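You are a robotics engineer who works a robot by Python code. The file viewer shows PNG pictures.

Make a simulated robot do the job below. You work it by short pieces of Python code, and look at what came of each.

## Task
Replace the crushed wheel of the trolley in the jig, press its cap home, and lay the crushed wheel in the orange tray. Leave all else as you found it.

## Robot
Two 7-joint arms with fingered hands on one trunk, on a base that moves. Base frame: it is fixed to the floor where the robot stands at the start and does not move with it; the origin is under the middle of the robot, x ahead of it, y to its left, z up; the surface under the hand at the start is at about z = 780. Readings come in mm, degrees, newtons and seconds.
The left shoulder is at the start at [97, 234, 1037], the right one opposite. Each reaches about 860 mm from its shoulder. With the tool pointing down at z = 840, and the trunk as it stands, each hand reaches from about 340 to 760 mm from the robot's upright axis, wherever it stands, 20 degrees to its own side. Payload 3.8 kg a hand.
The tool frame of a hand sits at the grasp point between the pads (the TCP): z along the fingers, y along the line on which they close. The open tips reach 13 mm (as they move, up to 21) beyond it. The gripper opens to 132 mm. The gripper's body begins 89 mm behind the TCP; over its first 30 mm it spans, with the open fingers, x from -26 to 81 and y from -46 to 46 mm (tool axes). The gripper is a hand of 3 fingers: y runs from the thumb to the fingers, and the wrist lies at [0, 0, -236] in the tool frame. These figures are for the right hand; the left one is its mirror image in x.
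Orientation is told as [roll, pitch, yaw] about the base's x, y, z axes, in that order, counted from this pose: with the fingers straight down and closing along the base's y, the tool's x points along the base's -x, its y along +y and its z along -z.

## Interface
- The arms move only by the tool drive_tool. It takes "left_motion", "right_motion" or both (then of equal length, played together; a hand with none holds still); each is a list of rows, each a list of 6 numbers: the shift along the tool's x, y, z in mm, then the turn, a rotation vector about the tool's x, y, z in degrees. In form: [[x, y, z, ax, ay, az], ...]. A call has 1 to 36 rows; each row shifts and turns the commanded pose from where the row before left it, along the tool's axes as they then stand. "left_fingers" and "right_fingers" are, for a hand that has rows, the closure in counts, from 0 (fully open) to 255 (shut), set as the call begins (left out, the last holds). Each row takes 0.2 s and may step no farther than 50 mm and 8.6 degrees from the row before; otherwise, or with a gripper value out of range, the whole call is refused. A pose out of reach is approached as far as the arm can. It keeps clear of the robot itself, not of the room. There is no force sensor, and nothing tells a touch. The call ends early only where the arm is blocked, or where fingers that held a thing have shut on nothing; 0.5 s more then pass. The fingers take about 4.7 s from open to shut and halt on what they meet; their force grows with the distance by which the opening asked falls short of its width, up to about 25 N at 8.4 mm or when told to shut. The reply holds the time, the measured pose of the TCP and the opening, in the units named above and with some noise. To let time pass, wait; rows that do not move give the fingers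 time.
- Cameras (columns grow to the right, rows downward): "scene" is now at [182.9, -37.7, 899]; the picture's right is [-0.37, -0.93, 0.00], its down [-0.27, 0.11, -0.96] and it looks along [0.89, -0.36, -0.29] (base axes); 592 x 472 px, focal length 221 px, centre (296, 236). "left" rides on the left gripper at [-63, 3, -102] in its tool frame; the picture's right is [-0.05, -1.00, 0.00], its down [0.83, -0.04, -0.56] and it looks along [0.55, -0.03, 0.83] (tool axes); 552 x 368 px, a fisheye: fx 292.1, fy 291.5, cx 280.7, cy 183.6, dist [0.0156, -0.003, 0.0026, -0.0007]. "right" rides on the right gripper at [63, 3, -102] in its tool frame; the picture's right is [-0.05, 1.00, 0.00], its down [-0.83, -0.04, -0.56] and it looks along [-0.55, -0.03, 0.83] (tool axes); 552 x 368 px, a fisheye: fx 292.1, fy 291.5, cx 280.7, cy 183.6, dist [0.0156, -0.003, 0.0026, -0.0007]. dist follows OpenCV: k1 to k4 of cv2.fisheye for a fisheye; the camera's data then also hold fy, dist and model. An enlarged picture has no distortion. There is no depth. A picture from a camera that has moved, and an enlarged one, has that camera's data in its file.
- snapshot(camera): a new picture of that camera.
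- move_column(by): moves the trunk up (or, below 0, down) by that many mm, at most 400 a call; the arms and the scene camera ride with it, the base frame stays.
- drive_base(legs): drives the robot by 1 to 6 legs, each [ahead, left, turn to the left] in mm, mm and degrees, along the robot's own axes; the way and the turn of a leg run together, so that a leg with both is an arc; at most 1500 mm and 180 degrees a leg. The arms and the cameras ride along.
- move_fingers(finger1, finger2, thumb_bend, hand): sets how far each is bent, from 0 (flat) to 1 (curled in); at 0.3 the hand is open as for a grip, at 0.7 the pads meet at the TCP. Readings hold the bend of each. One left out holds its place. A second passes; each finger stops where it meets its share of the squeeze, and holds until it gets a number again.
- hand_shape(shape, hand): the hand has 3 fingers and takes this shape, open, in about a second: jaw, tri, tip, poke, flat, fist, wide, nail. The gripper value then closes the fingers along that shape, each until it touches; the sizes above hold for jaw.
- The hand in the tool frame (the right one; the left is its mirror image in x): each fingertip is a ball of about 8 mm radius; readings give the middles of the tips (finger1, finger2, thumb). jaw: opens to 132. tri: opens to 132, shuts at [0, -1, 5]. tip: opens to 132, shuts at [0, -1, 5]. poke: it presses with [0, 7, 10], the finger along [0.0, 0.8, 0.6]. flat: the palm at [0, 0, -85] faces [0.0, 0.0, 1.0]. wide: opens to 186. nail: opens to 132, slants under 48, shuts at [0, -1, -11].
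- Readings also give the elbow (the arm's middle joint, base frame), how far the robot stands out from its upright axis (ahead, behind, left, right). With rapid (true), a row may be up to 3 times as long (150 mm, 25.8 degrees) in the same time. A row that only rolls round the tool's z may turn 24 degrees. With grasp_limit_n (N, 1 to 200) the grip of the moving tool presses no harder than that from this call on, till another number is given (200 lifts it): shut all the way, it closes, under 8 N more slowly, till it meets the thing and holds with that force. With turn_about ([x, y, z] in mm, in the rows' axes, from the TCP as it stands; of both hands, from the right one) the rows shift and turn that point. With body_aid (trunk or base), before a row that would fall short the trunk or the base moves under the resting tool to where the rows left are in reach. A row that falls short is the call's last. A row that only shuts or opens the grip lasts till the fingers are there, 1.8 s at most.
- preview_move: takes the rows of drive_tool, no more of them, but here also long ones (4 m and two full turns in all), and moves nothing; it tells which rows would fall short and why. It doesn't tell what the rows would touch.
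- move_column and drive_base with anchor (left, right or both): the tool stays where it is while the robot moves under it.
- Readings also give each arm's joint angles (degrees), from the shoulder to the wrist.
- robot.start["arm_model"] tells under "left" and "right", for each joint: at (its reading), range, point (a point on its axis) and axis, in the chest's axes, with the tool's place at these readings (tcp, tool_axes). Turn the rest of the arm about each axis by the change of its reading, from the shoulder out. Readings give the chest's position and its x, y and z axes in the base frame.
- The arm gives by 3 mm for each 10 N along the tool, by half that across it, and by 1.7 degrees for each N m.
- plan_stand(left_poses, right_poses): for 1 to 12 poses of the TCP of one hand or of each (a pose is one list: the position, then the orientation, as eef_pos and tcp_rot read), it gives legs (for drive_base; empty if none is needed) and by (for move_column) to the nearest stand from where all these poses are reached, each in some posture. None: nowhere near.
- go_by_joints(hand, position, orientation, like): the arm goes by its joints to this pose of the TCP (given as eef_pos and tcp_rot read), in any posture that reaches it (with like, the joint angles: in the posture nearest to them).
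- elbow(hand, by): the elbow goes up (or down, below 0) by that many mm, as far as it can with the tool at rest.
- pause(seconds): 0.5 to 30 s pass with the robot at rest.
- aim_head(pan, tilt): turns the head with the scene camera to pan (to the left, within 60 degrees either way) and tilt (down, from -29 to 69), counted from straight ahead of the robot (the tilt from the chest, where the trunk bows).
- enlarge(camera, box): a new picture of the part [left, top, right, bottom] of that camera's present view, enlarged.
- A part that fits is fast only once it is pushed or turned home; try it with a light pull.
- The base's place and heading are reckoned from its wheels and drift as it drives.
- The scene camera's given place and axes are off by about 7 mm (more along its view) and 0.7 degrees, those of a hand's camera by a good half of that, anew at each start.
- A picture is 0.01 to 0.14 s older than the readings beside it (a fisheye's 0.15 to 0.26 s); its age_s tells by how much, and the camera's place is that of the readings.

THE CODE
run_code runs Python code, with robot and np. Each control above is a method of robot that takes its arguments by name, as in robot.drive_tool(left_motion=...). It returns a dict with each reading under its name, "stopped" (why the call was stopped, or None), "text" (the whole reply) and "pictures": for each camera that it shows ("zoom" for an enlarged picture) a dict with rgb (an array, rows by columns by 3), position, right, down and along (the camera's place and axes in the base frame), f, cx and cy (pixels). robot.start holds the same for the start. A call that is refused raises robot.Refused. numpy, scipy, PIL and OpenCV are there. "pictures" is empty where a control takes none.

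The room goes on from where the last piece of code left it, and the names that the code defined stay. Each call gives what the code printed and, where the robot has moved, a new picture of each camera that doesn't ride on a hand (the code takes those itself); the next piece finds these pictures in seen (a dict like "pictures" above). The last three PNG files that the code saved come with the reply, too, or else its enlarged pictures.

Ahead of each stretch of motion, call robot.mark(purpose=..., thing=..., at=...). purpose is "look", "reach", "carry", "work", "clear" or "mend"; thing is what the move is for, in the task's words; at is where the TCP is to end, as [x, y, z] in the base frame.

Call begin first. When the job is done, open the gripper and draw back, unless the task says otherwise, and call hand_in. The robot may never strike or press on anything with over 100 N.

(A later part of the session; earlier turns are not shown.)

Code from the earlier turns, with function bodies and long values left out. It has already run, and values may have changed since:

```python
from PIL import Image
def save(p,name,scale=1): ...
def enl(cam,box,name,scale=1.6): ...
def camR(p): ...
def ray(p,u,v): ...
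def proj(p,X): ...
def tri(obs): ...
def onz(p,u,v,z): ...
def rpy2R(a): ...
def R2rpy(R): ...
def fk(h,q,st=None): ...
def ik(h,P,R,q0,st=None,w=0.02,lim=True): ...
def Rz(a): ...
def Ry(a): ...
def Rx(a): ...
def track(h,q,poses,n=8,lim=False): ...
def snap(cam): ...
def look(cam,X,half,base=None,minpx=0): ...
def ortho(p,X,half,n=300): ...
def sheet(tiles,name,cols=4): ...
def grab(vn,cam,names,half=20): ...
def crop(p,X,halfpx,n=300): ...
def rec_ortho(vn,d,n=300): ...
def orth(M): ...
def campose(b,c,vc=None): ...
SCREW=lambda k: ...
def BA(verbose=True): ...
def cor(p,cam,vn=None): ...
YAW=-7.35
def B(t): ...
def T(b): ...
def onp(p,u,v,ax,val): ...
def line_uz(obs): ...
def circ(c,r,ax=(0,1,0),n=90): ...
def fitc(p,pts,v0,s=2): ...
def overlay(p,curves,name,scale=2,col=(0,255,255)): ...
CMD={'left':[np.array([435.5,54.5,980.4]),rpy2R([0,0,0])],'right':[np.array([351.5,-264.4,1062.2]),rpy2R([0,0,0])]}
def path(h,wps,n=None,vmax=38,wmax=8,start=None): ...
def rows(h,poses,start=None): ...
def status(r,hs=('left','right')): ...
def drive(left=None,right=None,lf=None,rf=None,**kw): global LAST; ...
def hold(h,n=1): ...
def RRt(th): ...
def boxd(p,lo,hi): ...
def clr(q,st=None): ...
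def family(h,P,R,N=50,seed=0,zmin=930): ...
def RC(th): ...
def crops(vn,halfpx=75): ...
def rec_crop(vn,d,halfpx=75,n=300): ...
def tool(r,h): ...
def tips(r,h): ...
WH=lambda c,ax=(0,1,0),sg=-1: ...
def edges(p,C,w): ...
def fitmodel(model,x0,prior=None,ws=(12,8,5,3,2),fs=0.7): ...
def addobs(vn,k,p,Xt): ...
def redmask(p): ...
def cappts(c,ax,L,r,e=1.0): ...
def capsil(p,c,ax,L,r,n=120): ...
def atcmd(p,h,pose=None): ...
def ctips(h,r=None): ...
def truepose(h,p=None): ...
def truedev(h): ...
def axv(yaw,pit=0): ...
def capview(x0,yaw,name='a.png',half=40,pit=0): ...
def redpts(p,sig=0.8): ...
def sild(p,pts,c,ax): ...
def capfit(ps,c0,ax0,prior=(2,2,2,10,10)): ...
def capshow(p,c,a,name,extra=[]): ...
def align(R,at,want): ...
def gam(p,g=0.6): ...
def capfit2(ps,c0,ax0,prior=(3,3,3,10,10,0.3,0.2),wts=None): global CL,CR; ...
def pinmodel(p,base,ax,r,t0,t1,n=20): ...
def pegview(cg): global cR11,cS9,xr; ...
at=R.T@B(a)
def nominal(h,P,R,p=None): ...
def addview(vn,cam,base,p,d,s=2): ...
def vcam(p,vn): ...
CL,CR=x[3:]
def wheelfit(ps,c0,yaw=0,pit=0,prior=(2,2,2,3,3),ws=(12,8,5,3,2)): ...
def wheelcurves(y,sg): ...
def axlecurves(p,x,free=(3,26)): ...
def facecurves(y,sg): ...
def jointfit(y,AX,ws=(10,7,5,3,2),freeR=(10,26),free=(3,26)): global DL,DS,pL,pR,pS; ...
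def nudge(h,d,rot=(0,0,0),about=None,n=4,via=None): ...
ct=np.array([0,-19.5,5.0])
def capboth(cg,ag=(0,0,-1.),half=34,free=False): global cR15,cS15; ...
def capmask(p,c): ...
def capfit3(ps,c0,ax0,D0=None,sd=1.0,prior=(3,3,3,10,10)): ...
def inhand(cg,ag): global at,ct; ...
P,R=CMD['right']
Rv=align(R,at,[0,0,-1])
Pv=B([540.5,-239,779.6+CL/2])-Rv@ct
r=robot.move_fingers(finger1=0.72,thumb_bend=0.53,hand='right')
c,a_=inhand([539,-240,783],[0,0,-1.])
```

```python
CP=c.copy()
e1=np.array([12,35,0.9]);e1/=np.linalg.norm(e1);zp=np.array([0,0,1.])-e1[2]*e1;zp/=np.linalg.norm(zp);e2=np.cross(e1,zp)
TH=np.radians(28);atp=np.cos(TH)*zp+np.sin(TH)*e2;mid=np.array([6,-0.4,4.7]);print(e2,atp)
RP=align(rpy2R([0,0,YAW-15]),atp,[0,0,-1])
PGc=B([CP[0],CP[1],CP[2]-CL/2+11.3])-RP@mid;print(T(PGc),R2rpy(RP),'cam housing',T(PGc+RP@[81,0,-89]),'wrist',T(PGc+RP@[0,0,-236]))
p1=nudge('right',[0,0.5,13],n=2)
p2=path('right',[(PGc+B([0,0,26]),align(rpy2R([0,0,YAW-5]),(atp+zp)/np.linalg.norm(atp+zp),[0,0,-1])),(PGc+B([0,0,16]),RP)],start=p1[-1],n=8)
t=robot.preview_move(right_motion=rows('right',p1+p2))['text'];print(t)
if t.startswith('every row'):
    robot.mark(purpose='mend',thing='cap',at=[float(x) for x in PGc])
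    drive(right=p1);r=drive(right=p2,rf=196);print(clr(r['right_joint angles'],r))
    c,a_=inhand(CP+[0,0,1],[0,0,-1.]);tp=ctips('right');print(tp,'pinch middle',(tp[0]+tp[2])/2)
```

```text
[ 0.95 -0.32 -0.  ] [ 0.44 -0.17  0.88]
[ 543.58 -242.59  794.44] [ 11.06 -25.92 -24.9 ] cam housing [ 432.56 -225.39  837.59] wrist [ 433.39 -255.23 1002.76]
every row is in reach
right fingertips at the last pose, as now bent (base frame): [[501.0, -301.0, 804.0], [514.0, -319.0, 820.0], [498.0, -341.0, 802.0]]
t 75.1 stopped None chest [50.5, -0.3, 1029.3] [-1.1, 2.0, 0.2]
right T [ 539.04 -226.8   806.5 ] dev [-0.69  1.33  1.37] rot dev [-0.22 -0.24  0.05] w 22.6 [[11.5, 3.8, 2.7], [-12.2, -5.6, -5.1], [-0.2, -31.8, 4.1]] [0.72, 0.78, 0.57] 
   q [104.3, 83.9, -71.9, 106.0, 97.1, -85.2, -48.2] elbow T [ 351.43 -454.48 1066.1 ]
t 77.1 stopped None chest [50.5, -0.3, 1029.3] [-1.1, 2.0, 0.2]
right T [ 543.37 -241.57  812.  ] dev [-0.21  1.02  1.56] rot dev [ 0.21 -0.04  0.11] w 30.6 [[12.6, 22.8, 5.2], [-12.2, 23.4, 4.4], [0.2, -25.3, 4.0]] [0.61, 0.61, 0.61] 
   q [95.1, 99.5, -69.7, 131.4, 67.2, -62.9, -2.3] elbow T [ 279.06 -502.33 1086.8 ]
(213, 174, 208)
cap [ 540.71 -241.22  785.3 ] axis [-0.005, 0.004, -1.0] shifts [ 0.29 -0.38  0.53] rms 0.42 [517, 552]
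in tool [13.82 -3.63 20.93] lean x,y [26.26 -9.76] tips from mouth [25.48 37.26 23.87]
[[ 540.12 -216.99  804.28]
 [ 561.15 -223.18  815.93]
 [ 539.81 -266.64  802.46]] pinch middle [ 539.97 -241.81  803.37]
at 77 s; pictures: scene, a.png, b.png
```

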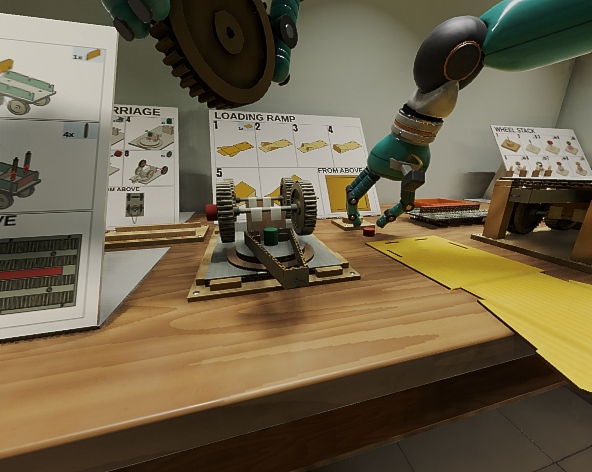

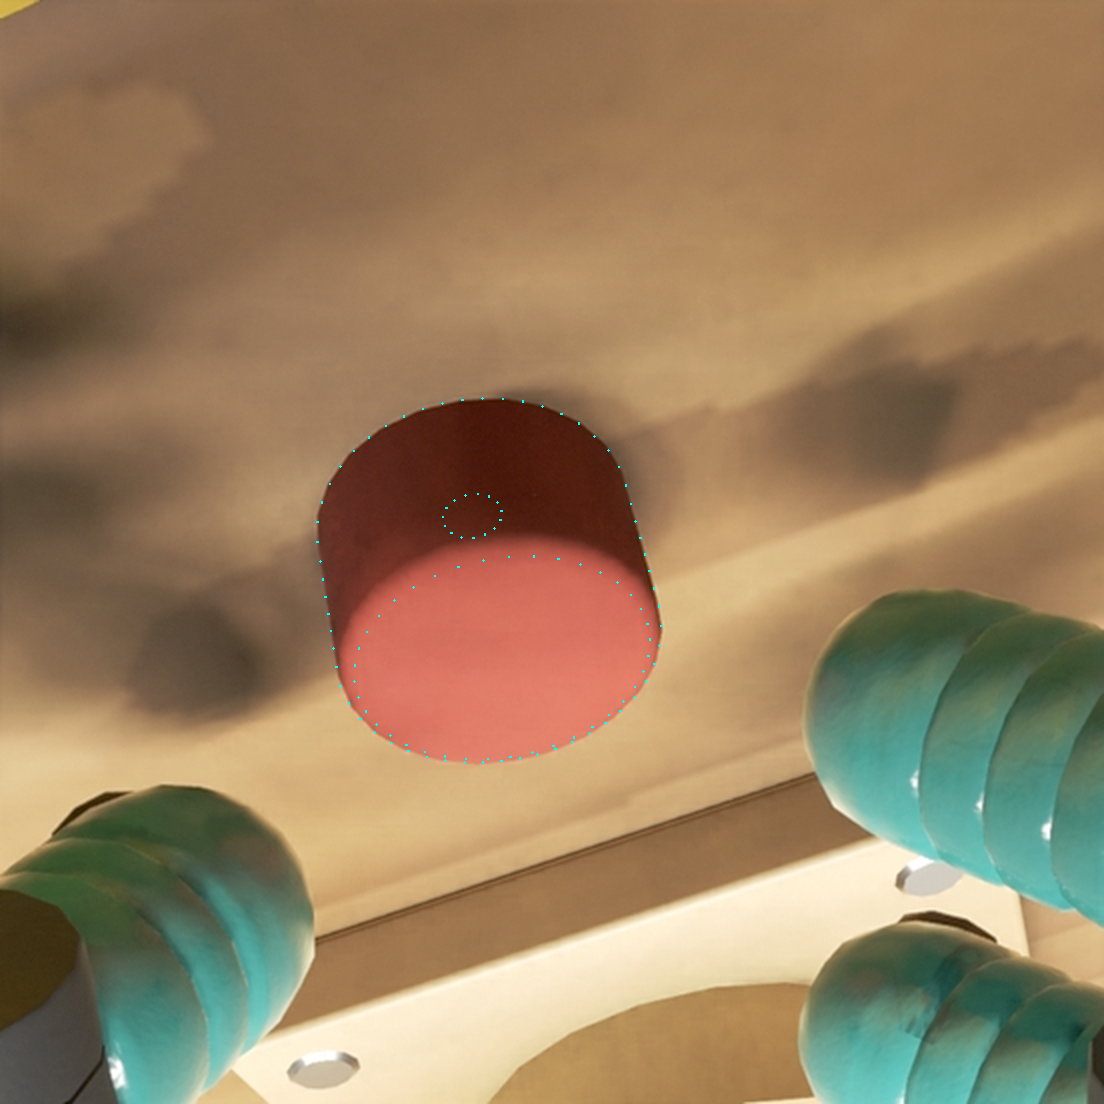

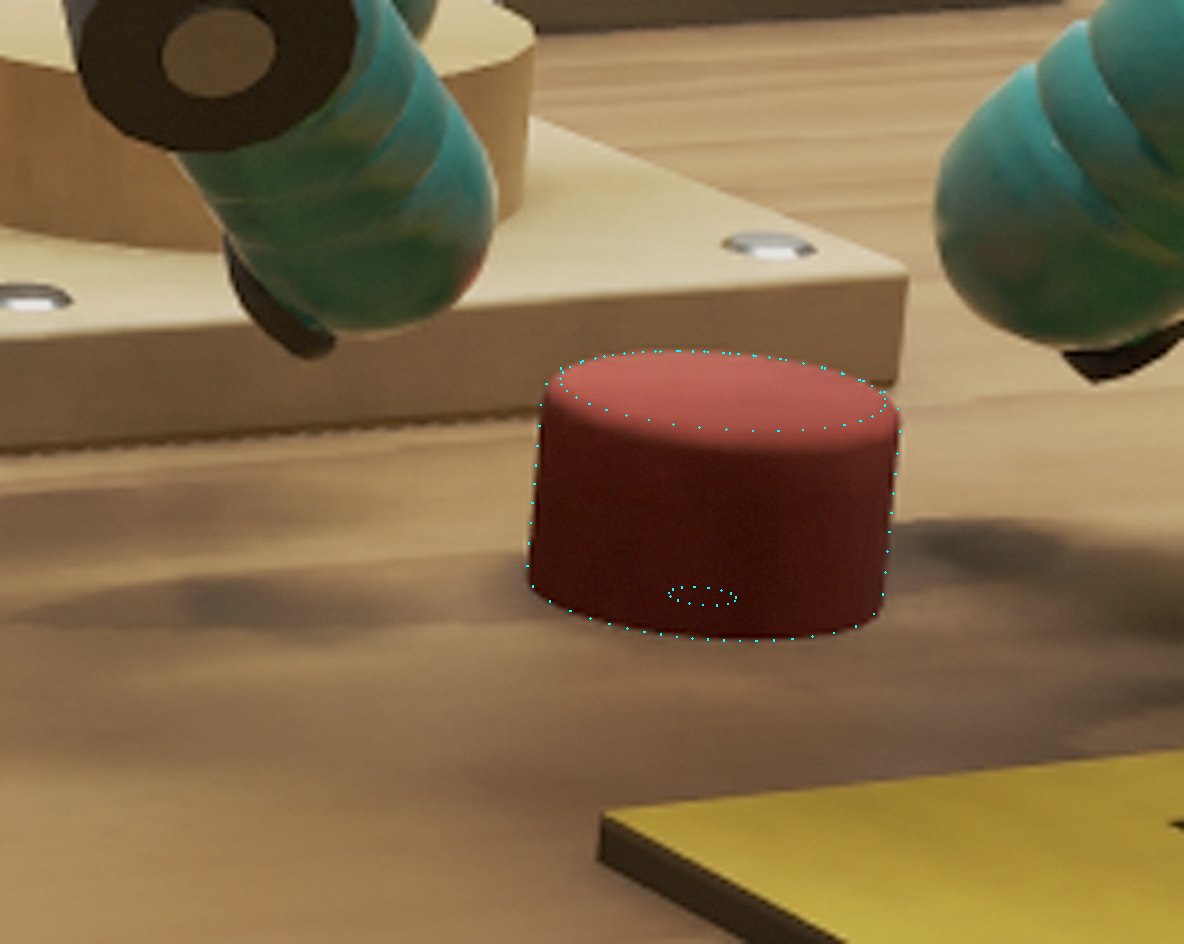

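```python
CP=c.copy();P,R=CMD['right'];m=T(P+R@[6.2,-0.8,5.2]);d=np.r_[(CP-m)[:2],-13.8];print(d)
r=drive(right=nudge('right',d,n=4,via=[d[0],d[1],-5]))
c,a_=inhand(CP,[0,0,-1.]);Image.open('b.png').save('c.png');print(T(CMD['right'][0]+R@[6.2,-0.8,5.2])-c)
r=robot.move_fingers(finger1=0.685,thumb_bend=0.675,hand='right');LAST=r;status(r,['right'])
c,a_=inhand(c,[0,0,-1.])
```

```text
[  0.2    0.19 -13.8 ]
t 78.5 stopped None chest [50.0, -0.2, 1029.4] [-1.1, 2.0, 0.2]
right T [ 544.17 -243.08  799.7 ] dev [ 0.39 -0.67  3.06] rot dev [-0.14 -0.25  0.08] w 31.1 [[12.6, 22.8, 5.2], [-12.2, 23.4, 4.4], [0.1, -24.0, 3.9]] [0.61, 0.61, 0.61] 
   q [93.6, 98.6, -70.3, 131.1, 64.5, -62.3, -1.2] elbow T [ 280.93 -502.79 1081.6 ]
cap [ 539.48 -240.12  783.45] axis [-0.004, 0.003, -1.0] shifts [-1.19  0.73 -1.35] rms 0.43 [514, 569]
in tool [10.07 -1.01  9.76] lean x,y [26.2  -9.81] tips from mouth [13.57 25.33 12.27]
[ 1.23 -1.09  5.76]
t 79.7 stopped None chest [50.0, 0.0, 1029.4] [-1.1, 2.0, 0.2]
right T [ 544.23 -242.77  800.  ] dev [ 0.45 -0.36  3.36] rot dev [-0.14 -0.25  0.08] w 17.2 [[11.7, 12.8, 5.8], [-12.2, 23.4, 4.4], [-0.2, -17.2, 5.9]] [0.67, 0.61, 0.67] 
   q [93.6, 98.6, -70.3, 131.1, 64.5, -62.3, -1.2] elbow T [ 280.93 -502.79 1081.6 ]
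cap [ 538.74 -241.73  783.18] axis [-0.012, 0.015, -1.0] shifts [ 0.72 -0.13 -2.28] rms 0.61 [398, 257]
in tool [10.39 -2.76  9.57] lean x,y [26.82 -9.27] tips from mouth [11.84 25.56 12.29]
at 80 s; pictures: scene, c.png, a.png, b.png
```

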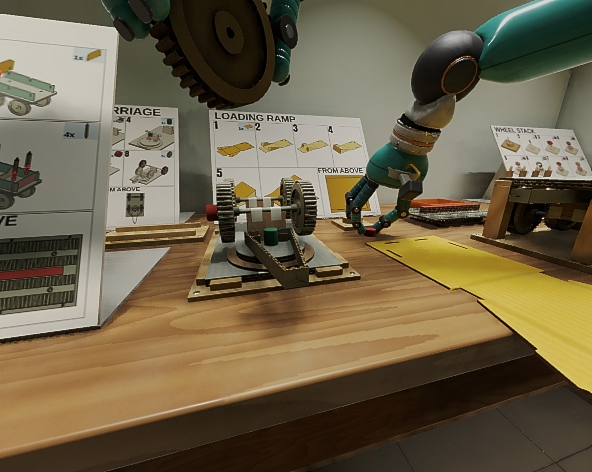

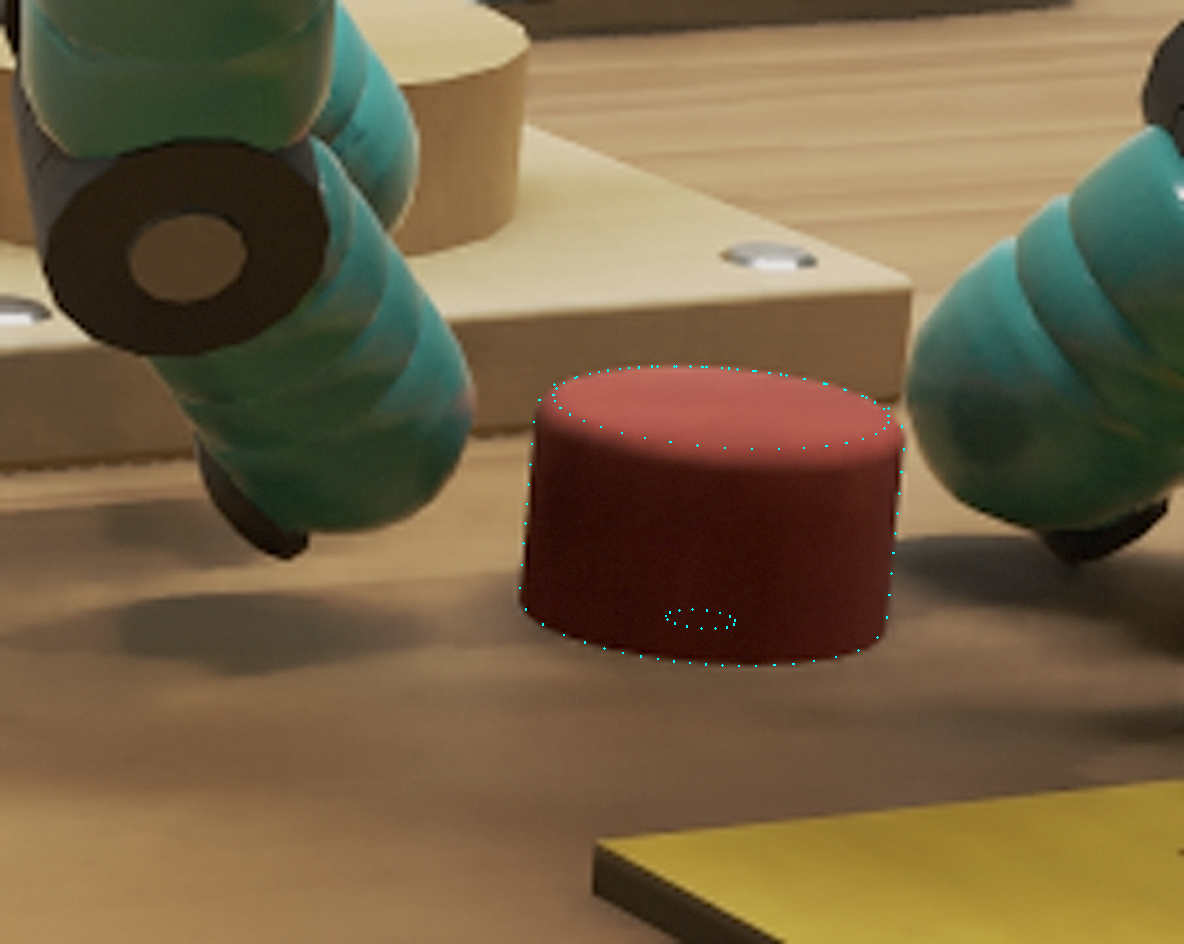

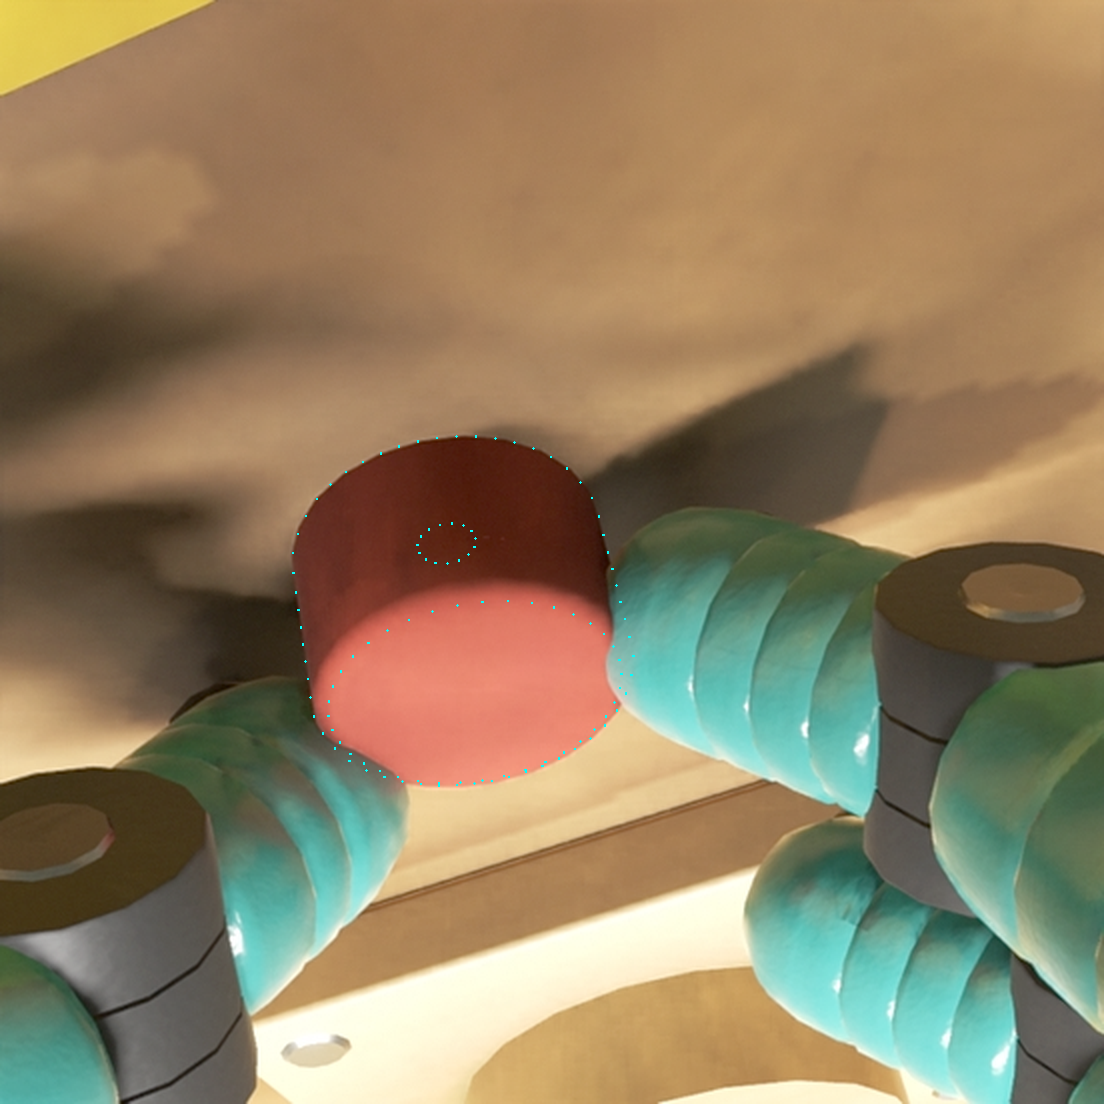

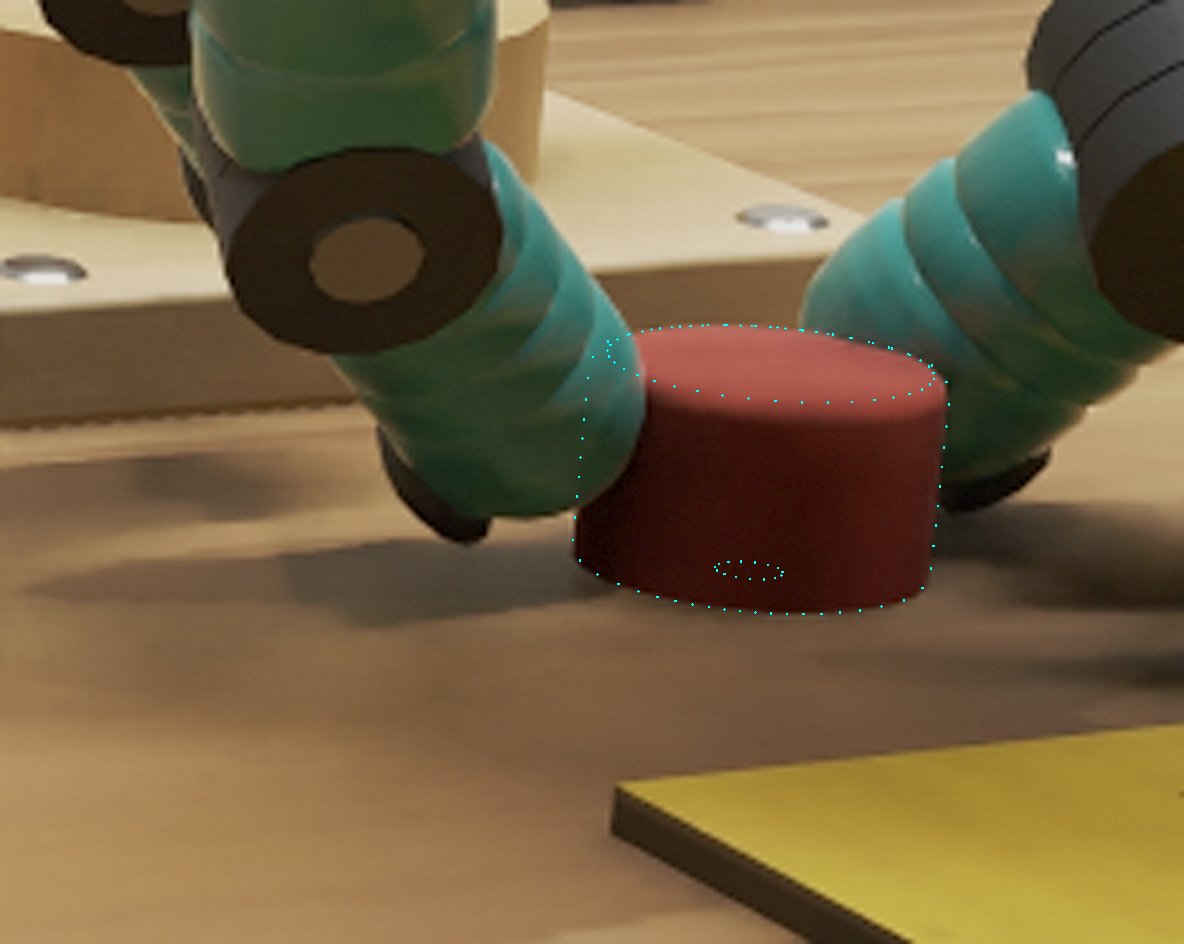

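```python
r=robot.move_fingers(finger1=0.63,thumb_bend=0.62,hand='right');LAST=r
r=drive(right=nudge('right',[-1.9,-0.4,-3.0],n=3)*1)
c,a_=inhand(c,[0,0,-1.]);print(T(CMD['right'][0]+R@[6.2,-0.8,5.2])-c)
```

```text
t 82.1 stopped None chest [50.0, 0.3, 1029.8] [-1.1, 2.0, 0.2]
right T [ 543.75 -240.62  799.7 ] dev [1.87 2.19 6.06] rot dev [-0.25 -0.32  0.03] w 28.6 [[11.9, 18.0, 6.0], [-12.2, 23.4, 4.4], [-0.2, -23.9, 4.5]] [0.64, 0.61, 0.6] 
   q [93.4, 98.5, -70.3, 131.4, 64.1, -62.4, -0.8] elbow T [ 279.78 -500.12 1079.7 ]
cap [ 536.95 -243.24  781.79] axis [-0.005, 0.002, -1.0] shifts [-2.72 -1.6  -3.  ] rms 0.47 [514, 530]
in tool [ 9.29 -3.53  8.14] lean x,y [26.24 -9.89] tips from mouth [11.04 24.04 10.52]
[1.86 1.63 4.42]
at 82 s; pictures: scene, a.png, b.png
```

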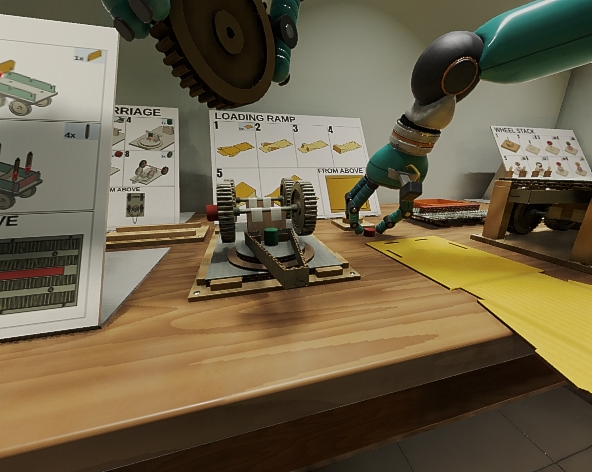

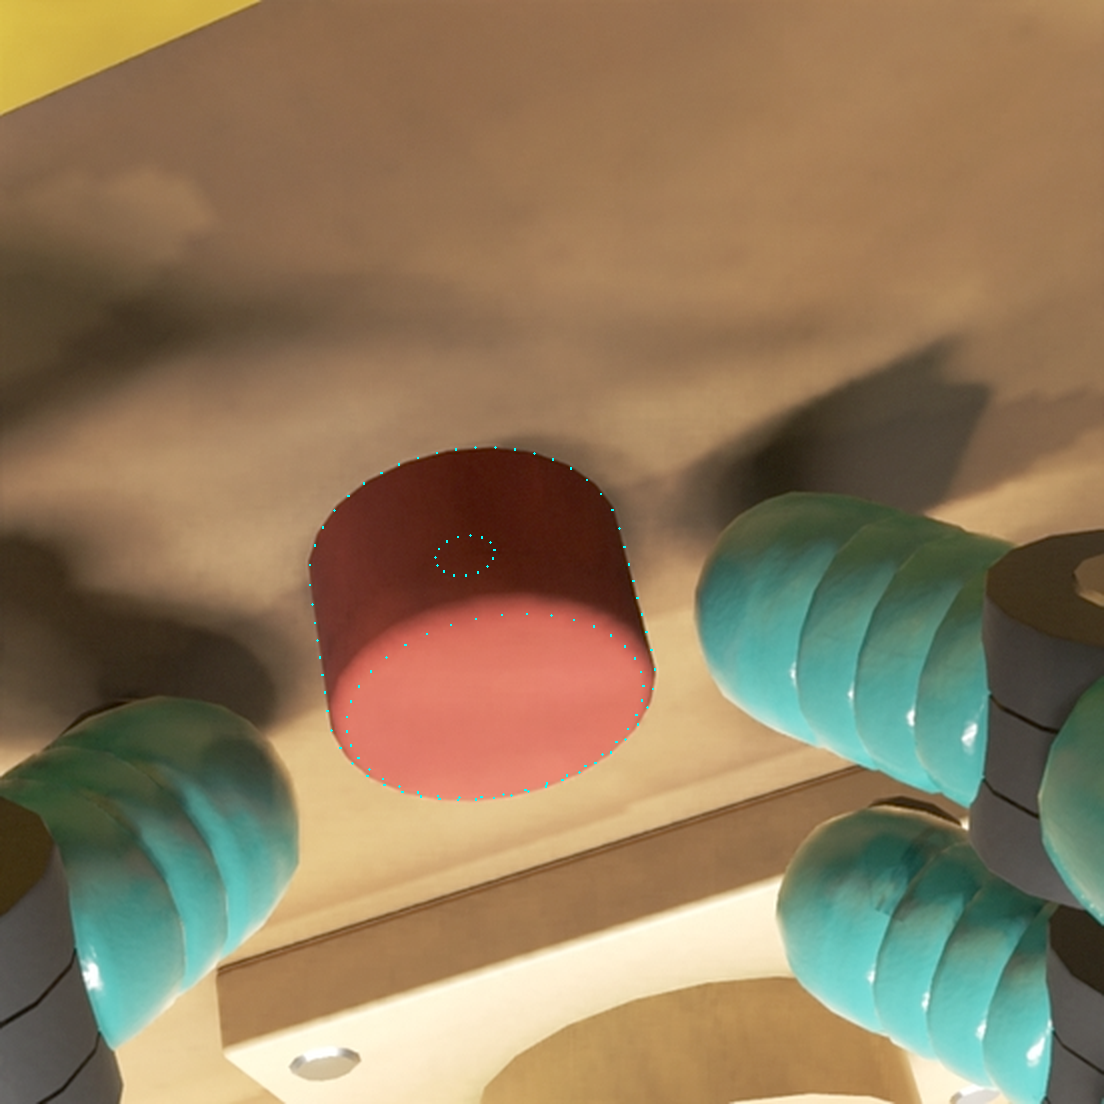

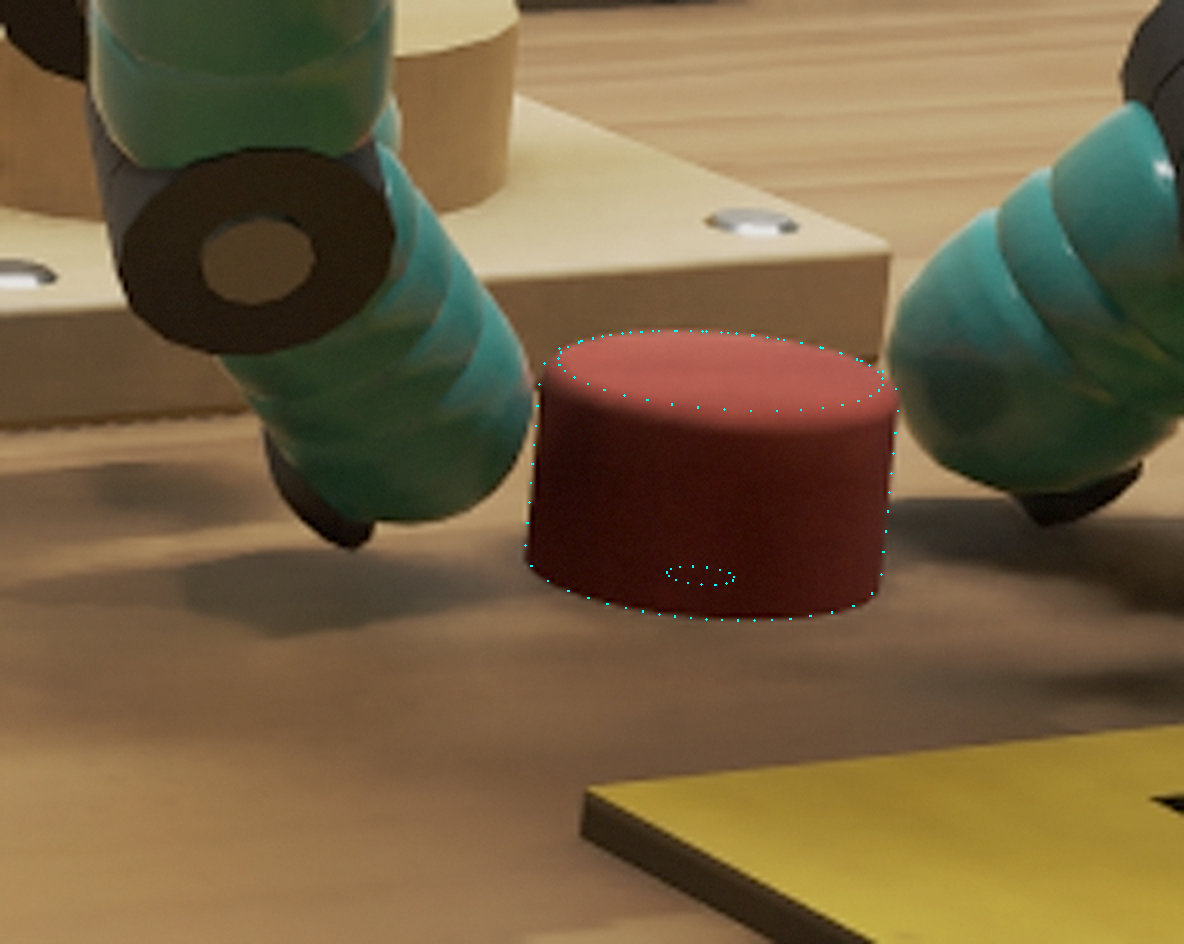

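```python
P0=T(CMD['right'][0])
r=drive(right=[(B(P0+d),RP) for d in ([0.8,-0.3,3.5],[0.8,-0.3,5.5],[0.8,-0.3,5.0],[0.8,-0.3,3.2],[0.8,-0.3,2.0])])
c,a_=inhand(c+[2,0,2],[0,0,-1.]);print(T(CMD['right'][0]+R@[6.2,-0.8,5.2])-c)
```

```text
t 83.2 stopped None chest [50.5, -0.1, 1029.7] [-1.1, 2.0, 0.2]
right T [ 542.59 -241.77  799.3 ] dev [-0.09  1.33  3.66] rot dev [-0.14 -0.25 -0.02] w 27.7 [[11.9, 18.0, 6.0], [-12.2, 23.4, 4.4], [-0.9, -23.0, 5.2]] [0.64, 0.61, 0.62] 
   q [93.5, 98.7, -70.1, 131.4, 64.6, -62.4, -1.0] elbow T [ 282.11 -501.03 1081.3 ]
cap [ 539.01 -241.92  781.53] axis [-0.004, 0.002, -1.0] shifts [-1.29 -0.13 -3.14] rms 0.5 [514, 518]
in tool [ 9.63 -2.08 10.81] lean x,y [26.19 -9.86] tips from mouth [13.29 26.26 12.62]
[0.6  0.   6.67]
at 83 s; pictures: scene, a.png, b.png
```

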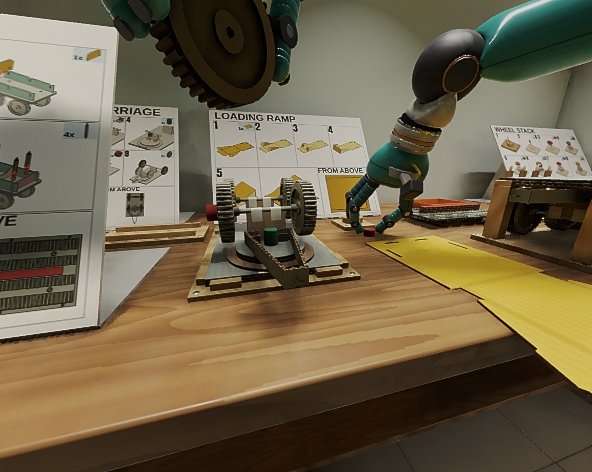

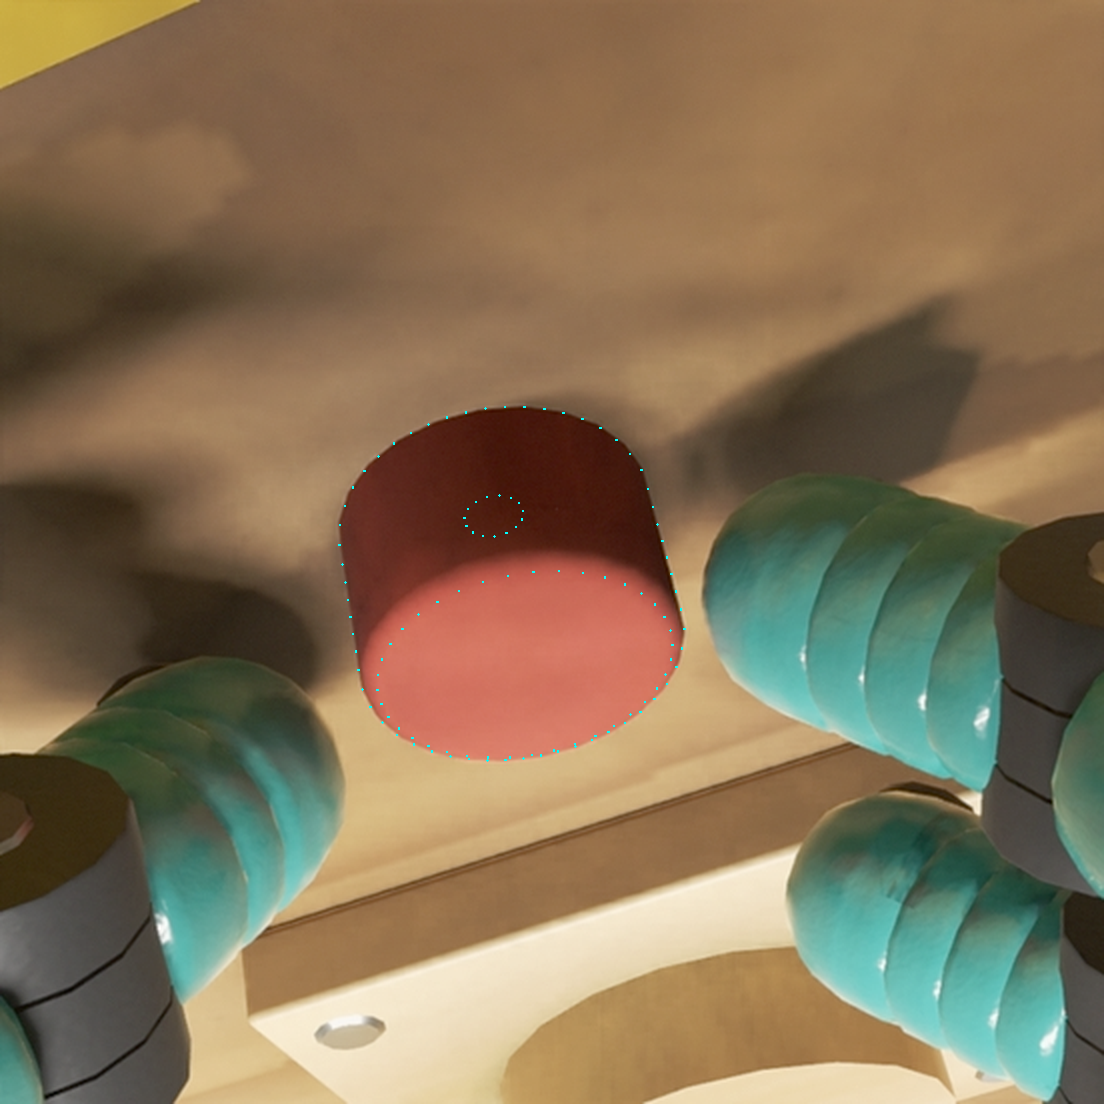

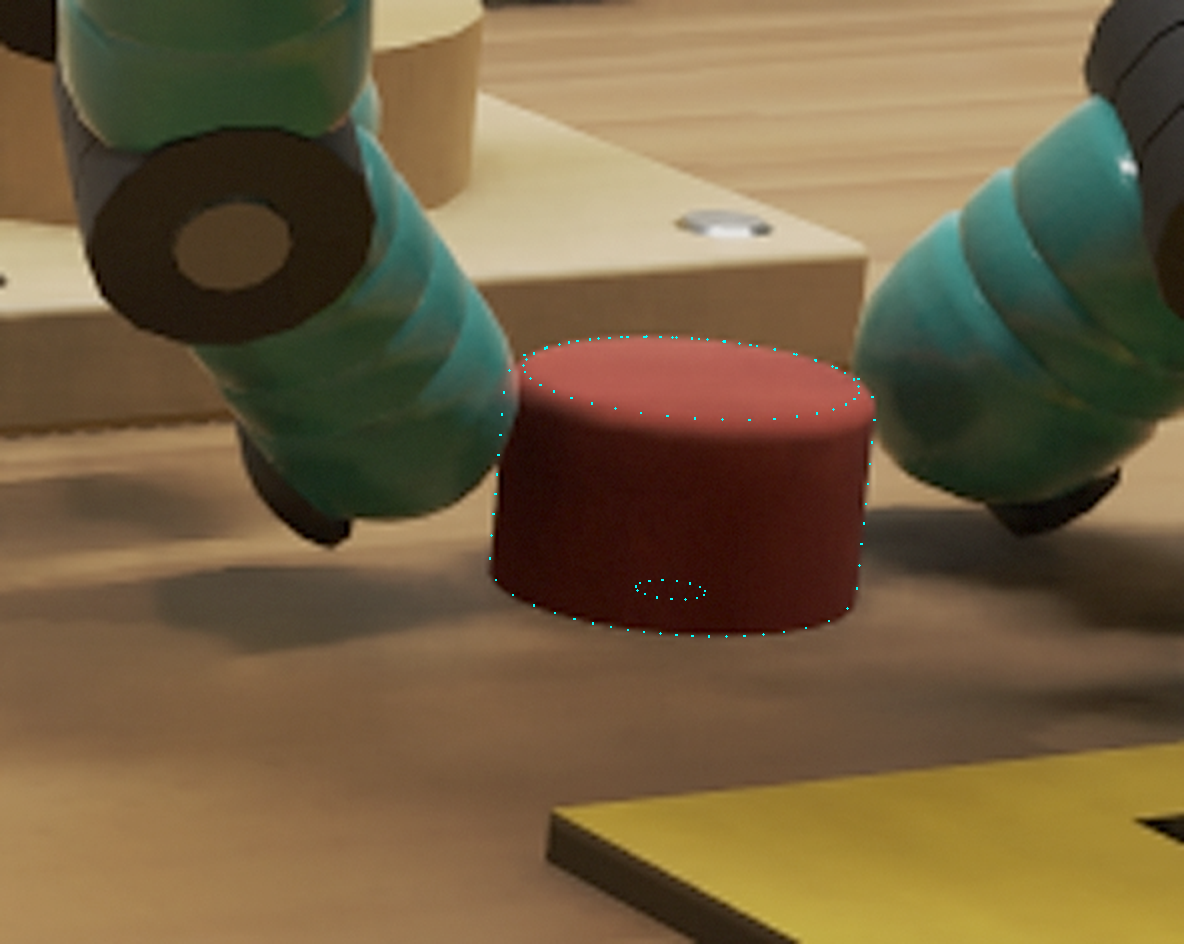

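```python
tp=ctips('right')
r=drive(right=nudge('right',[-0.4,0.3,-1.3],(-3.2,0,0),tp[2],n=3))
r=robot.move_fingers(finger1=0.69,thumb_bend=0.678,hand='right');LAST=r;status(r,['right'])
c,a_=inhand(c,[0,0,-1.])
```

```text
t 84.3 stopped None chest [49.8, 1.1, 1029.3] [-1.1, 2.0, 0.2]
right T [ 544.15 -240.56  797.9 ] dev [1.87 1.82 4.8 ] rot dev [-0.02 -0.26  0.01] w 27.0 [[12.2, 17.5, 6.0], [-12.2, 23.4, 4.4], [-0.9, -23.0, 5.2]] [0.64, 0.61, 0.62] 
   q [97.9, 96.8, -74.2, 131.7, 63.1, -66.3, 0.2] elbow T [ 288.55 -499.29 1082.4 ]
t 85.2 stopped None chest [49.6, 1.3, 1029.4] [-1.1, 2.0, 0.2]
right T [ 542.64 -239.85  800.4 ] dev [0.37 2.54 7.3 ] rot dev [ 0.35 -0.26  0.19] w 19.8 [[11.3, 15.2, 8.5], [-12.2, 23.4, 4.4], [-0.1, -18.6, 6.8]] [0.65, 0.61, 0.68] 
   q [98.0, 97.0, -74.0, 131.8, 63.4, -65.8, 0.1] elbow T [ 286.26 -495.65 1082.  ]
cap [ 539.1  -242.09  778.6 ] axis [-0.007, 0.001, -1.0] shifts [-1.02 -2.01 -6.17] rms 0.69 [423, 319]
in tool [ 9.34 -2.12 11.33] lean x,y [27.25 -6.84] tips from mouth [10.28 25.62 12.97]
at 85 s; pictures: scene, a.png, b.png
```

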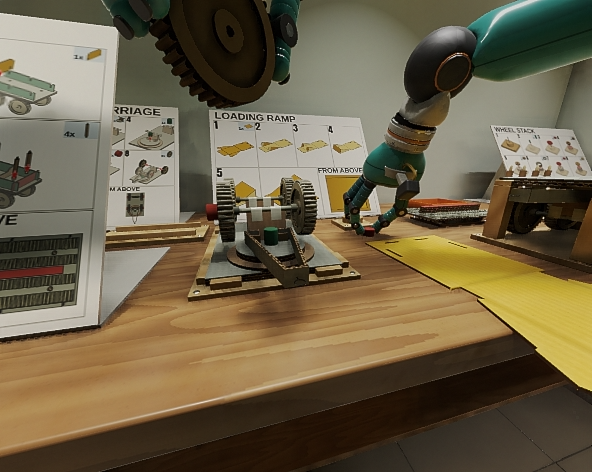

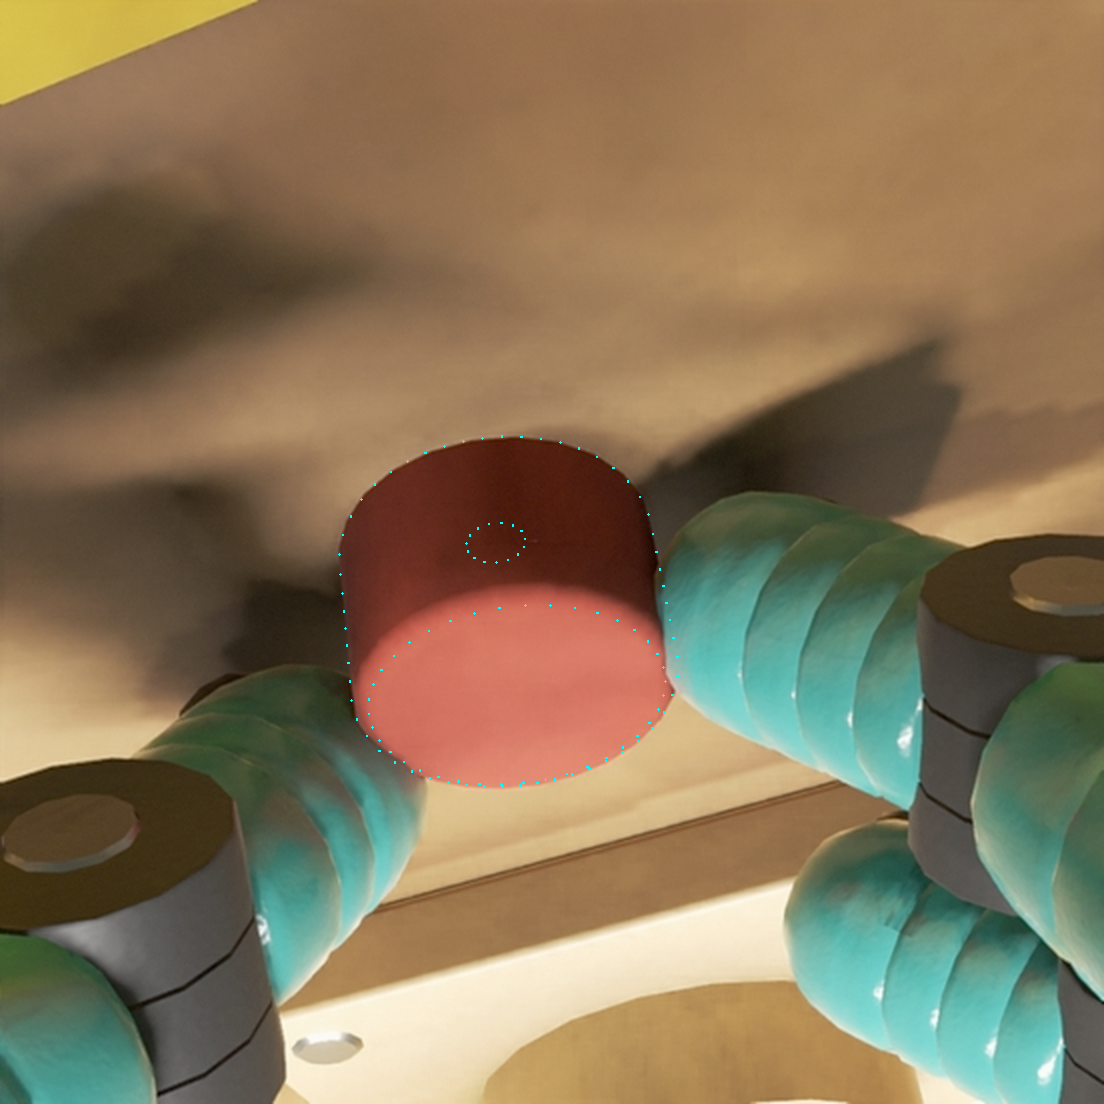

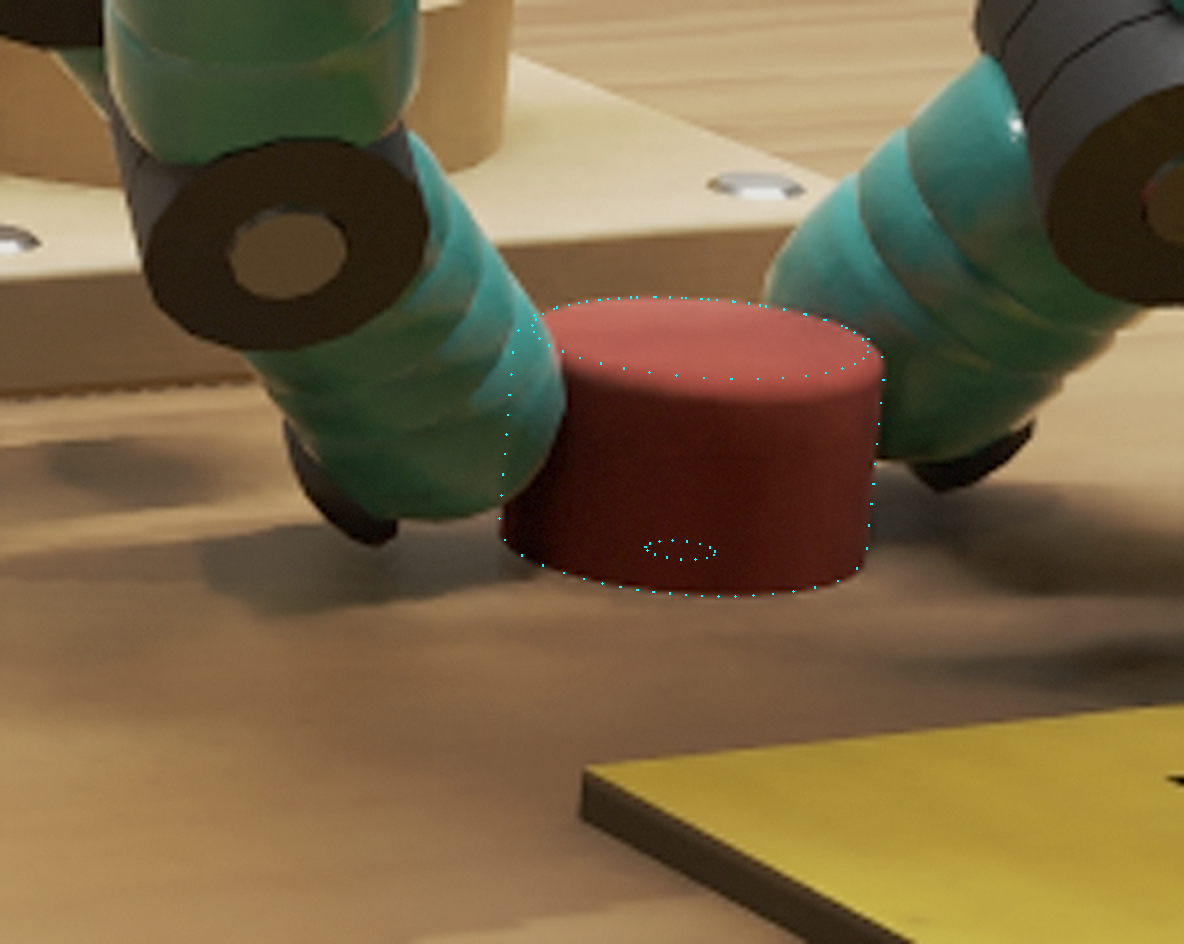

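```python
robot.mark(purpose='carry',thing='cap',at=[float(x) for x in B([483,-135,850])])
r=drive(right=nudge('right',[0,0,17],n=6))
c,a_=inhand(c+[0,0,17],[0,0,-1.])
```

```text
t 86.6 stopped None chest [50.2, 0.8, 1029.3] [-1.1, 2.0, 0.2]
right T [ 541.71 -241.18  812.4 ] dev [-0.57  1.2   2.3 ] rot dev [-0.08 -0.14 -0.14] w 18.7 [[12.2, 12.3, 9.1], [-12.2, 23.4, 4.4], [-0.1, -18.6, 6.8]] [0.65, 0.61, 0.68] 
   q [99.1, 97.7, -73.0, 132.1, 65.6, -67.3, -1.0] elbow T [ 283.76 -496.58 1086.4 ]
cap [ 538.84 -242.95  795.02] axis [-0.004, -0.062, -0.998] shifts [ 0.81 -0.87  0.23] rms 0.5 [407, 357]
in tool [ 9.62 -3.08 11.72] lean x,y [ 26.02 -10.36] tips from mouth [10.56 27.39 12.42]
at 87 s; pictures: scene, a.png, b.png
```

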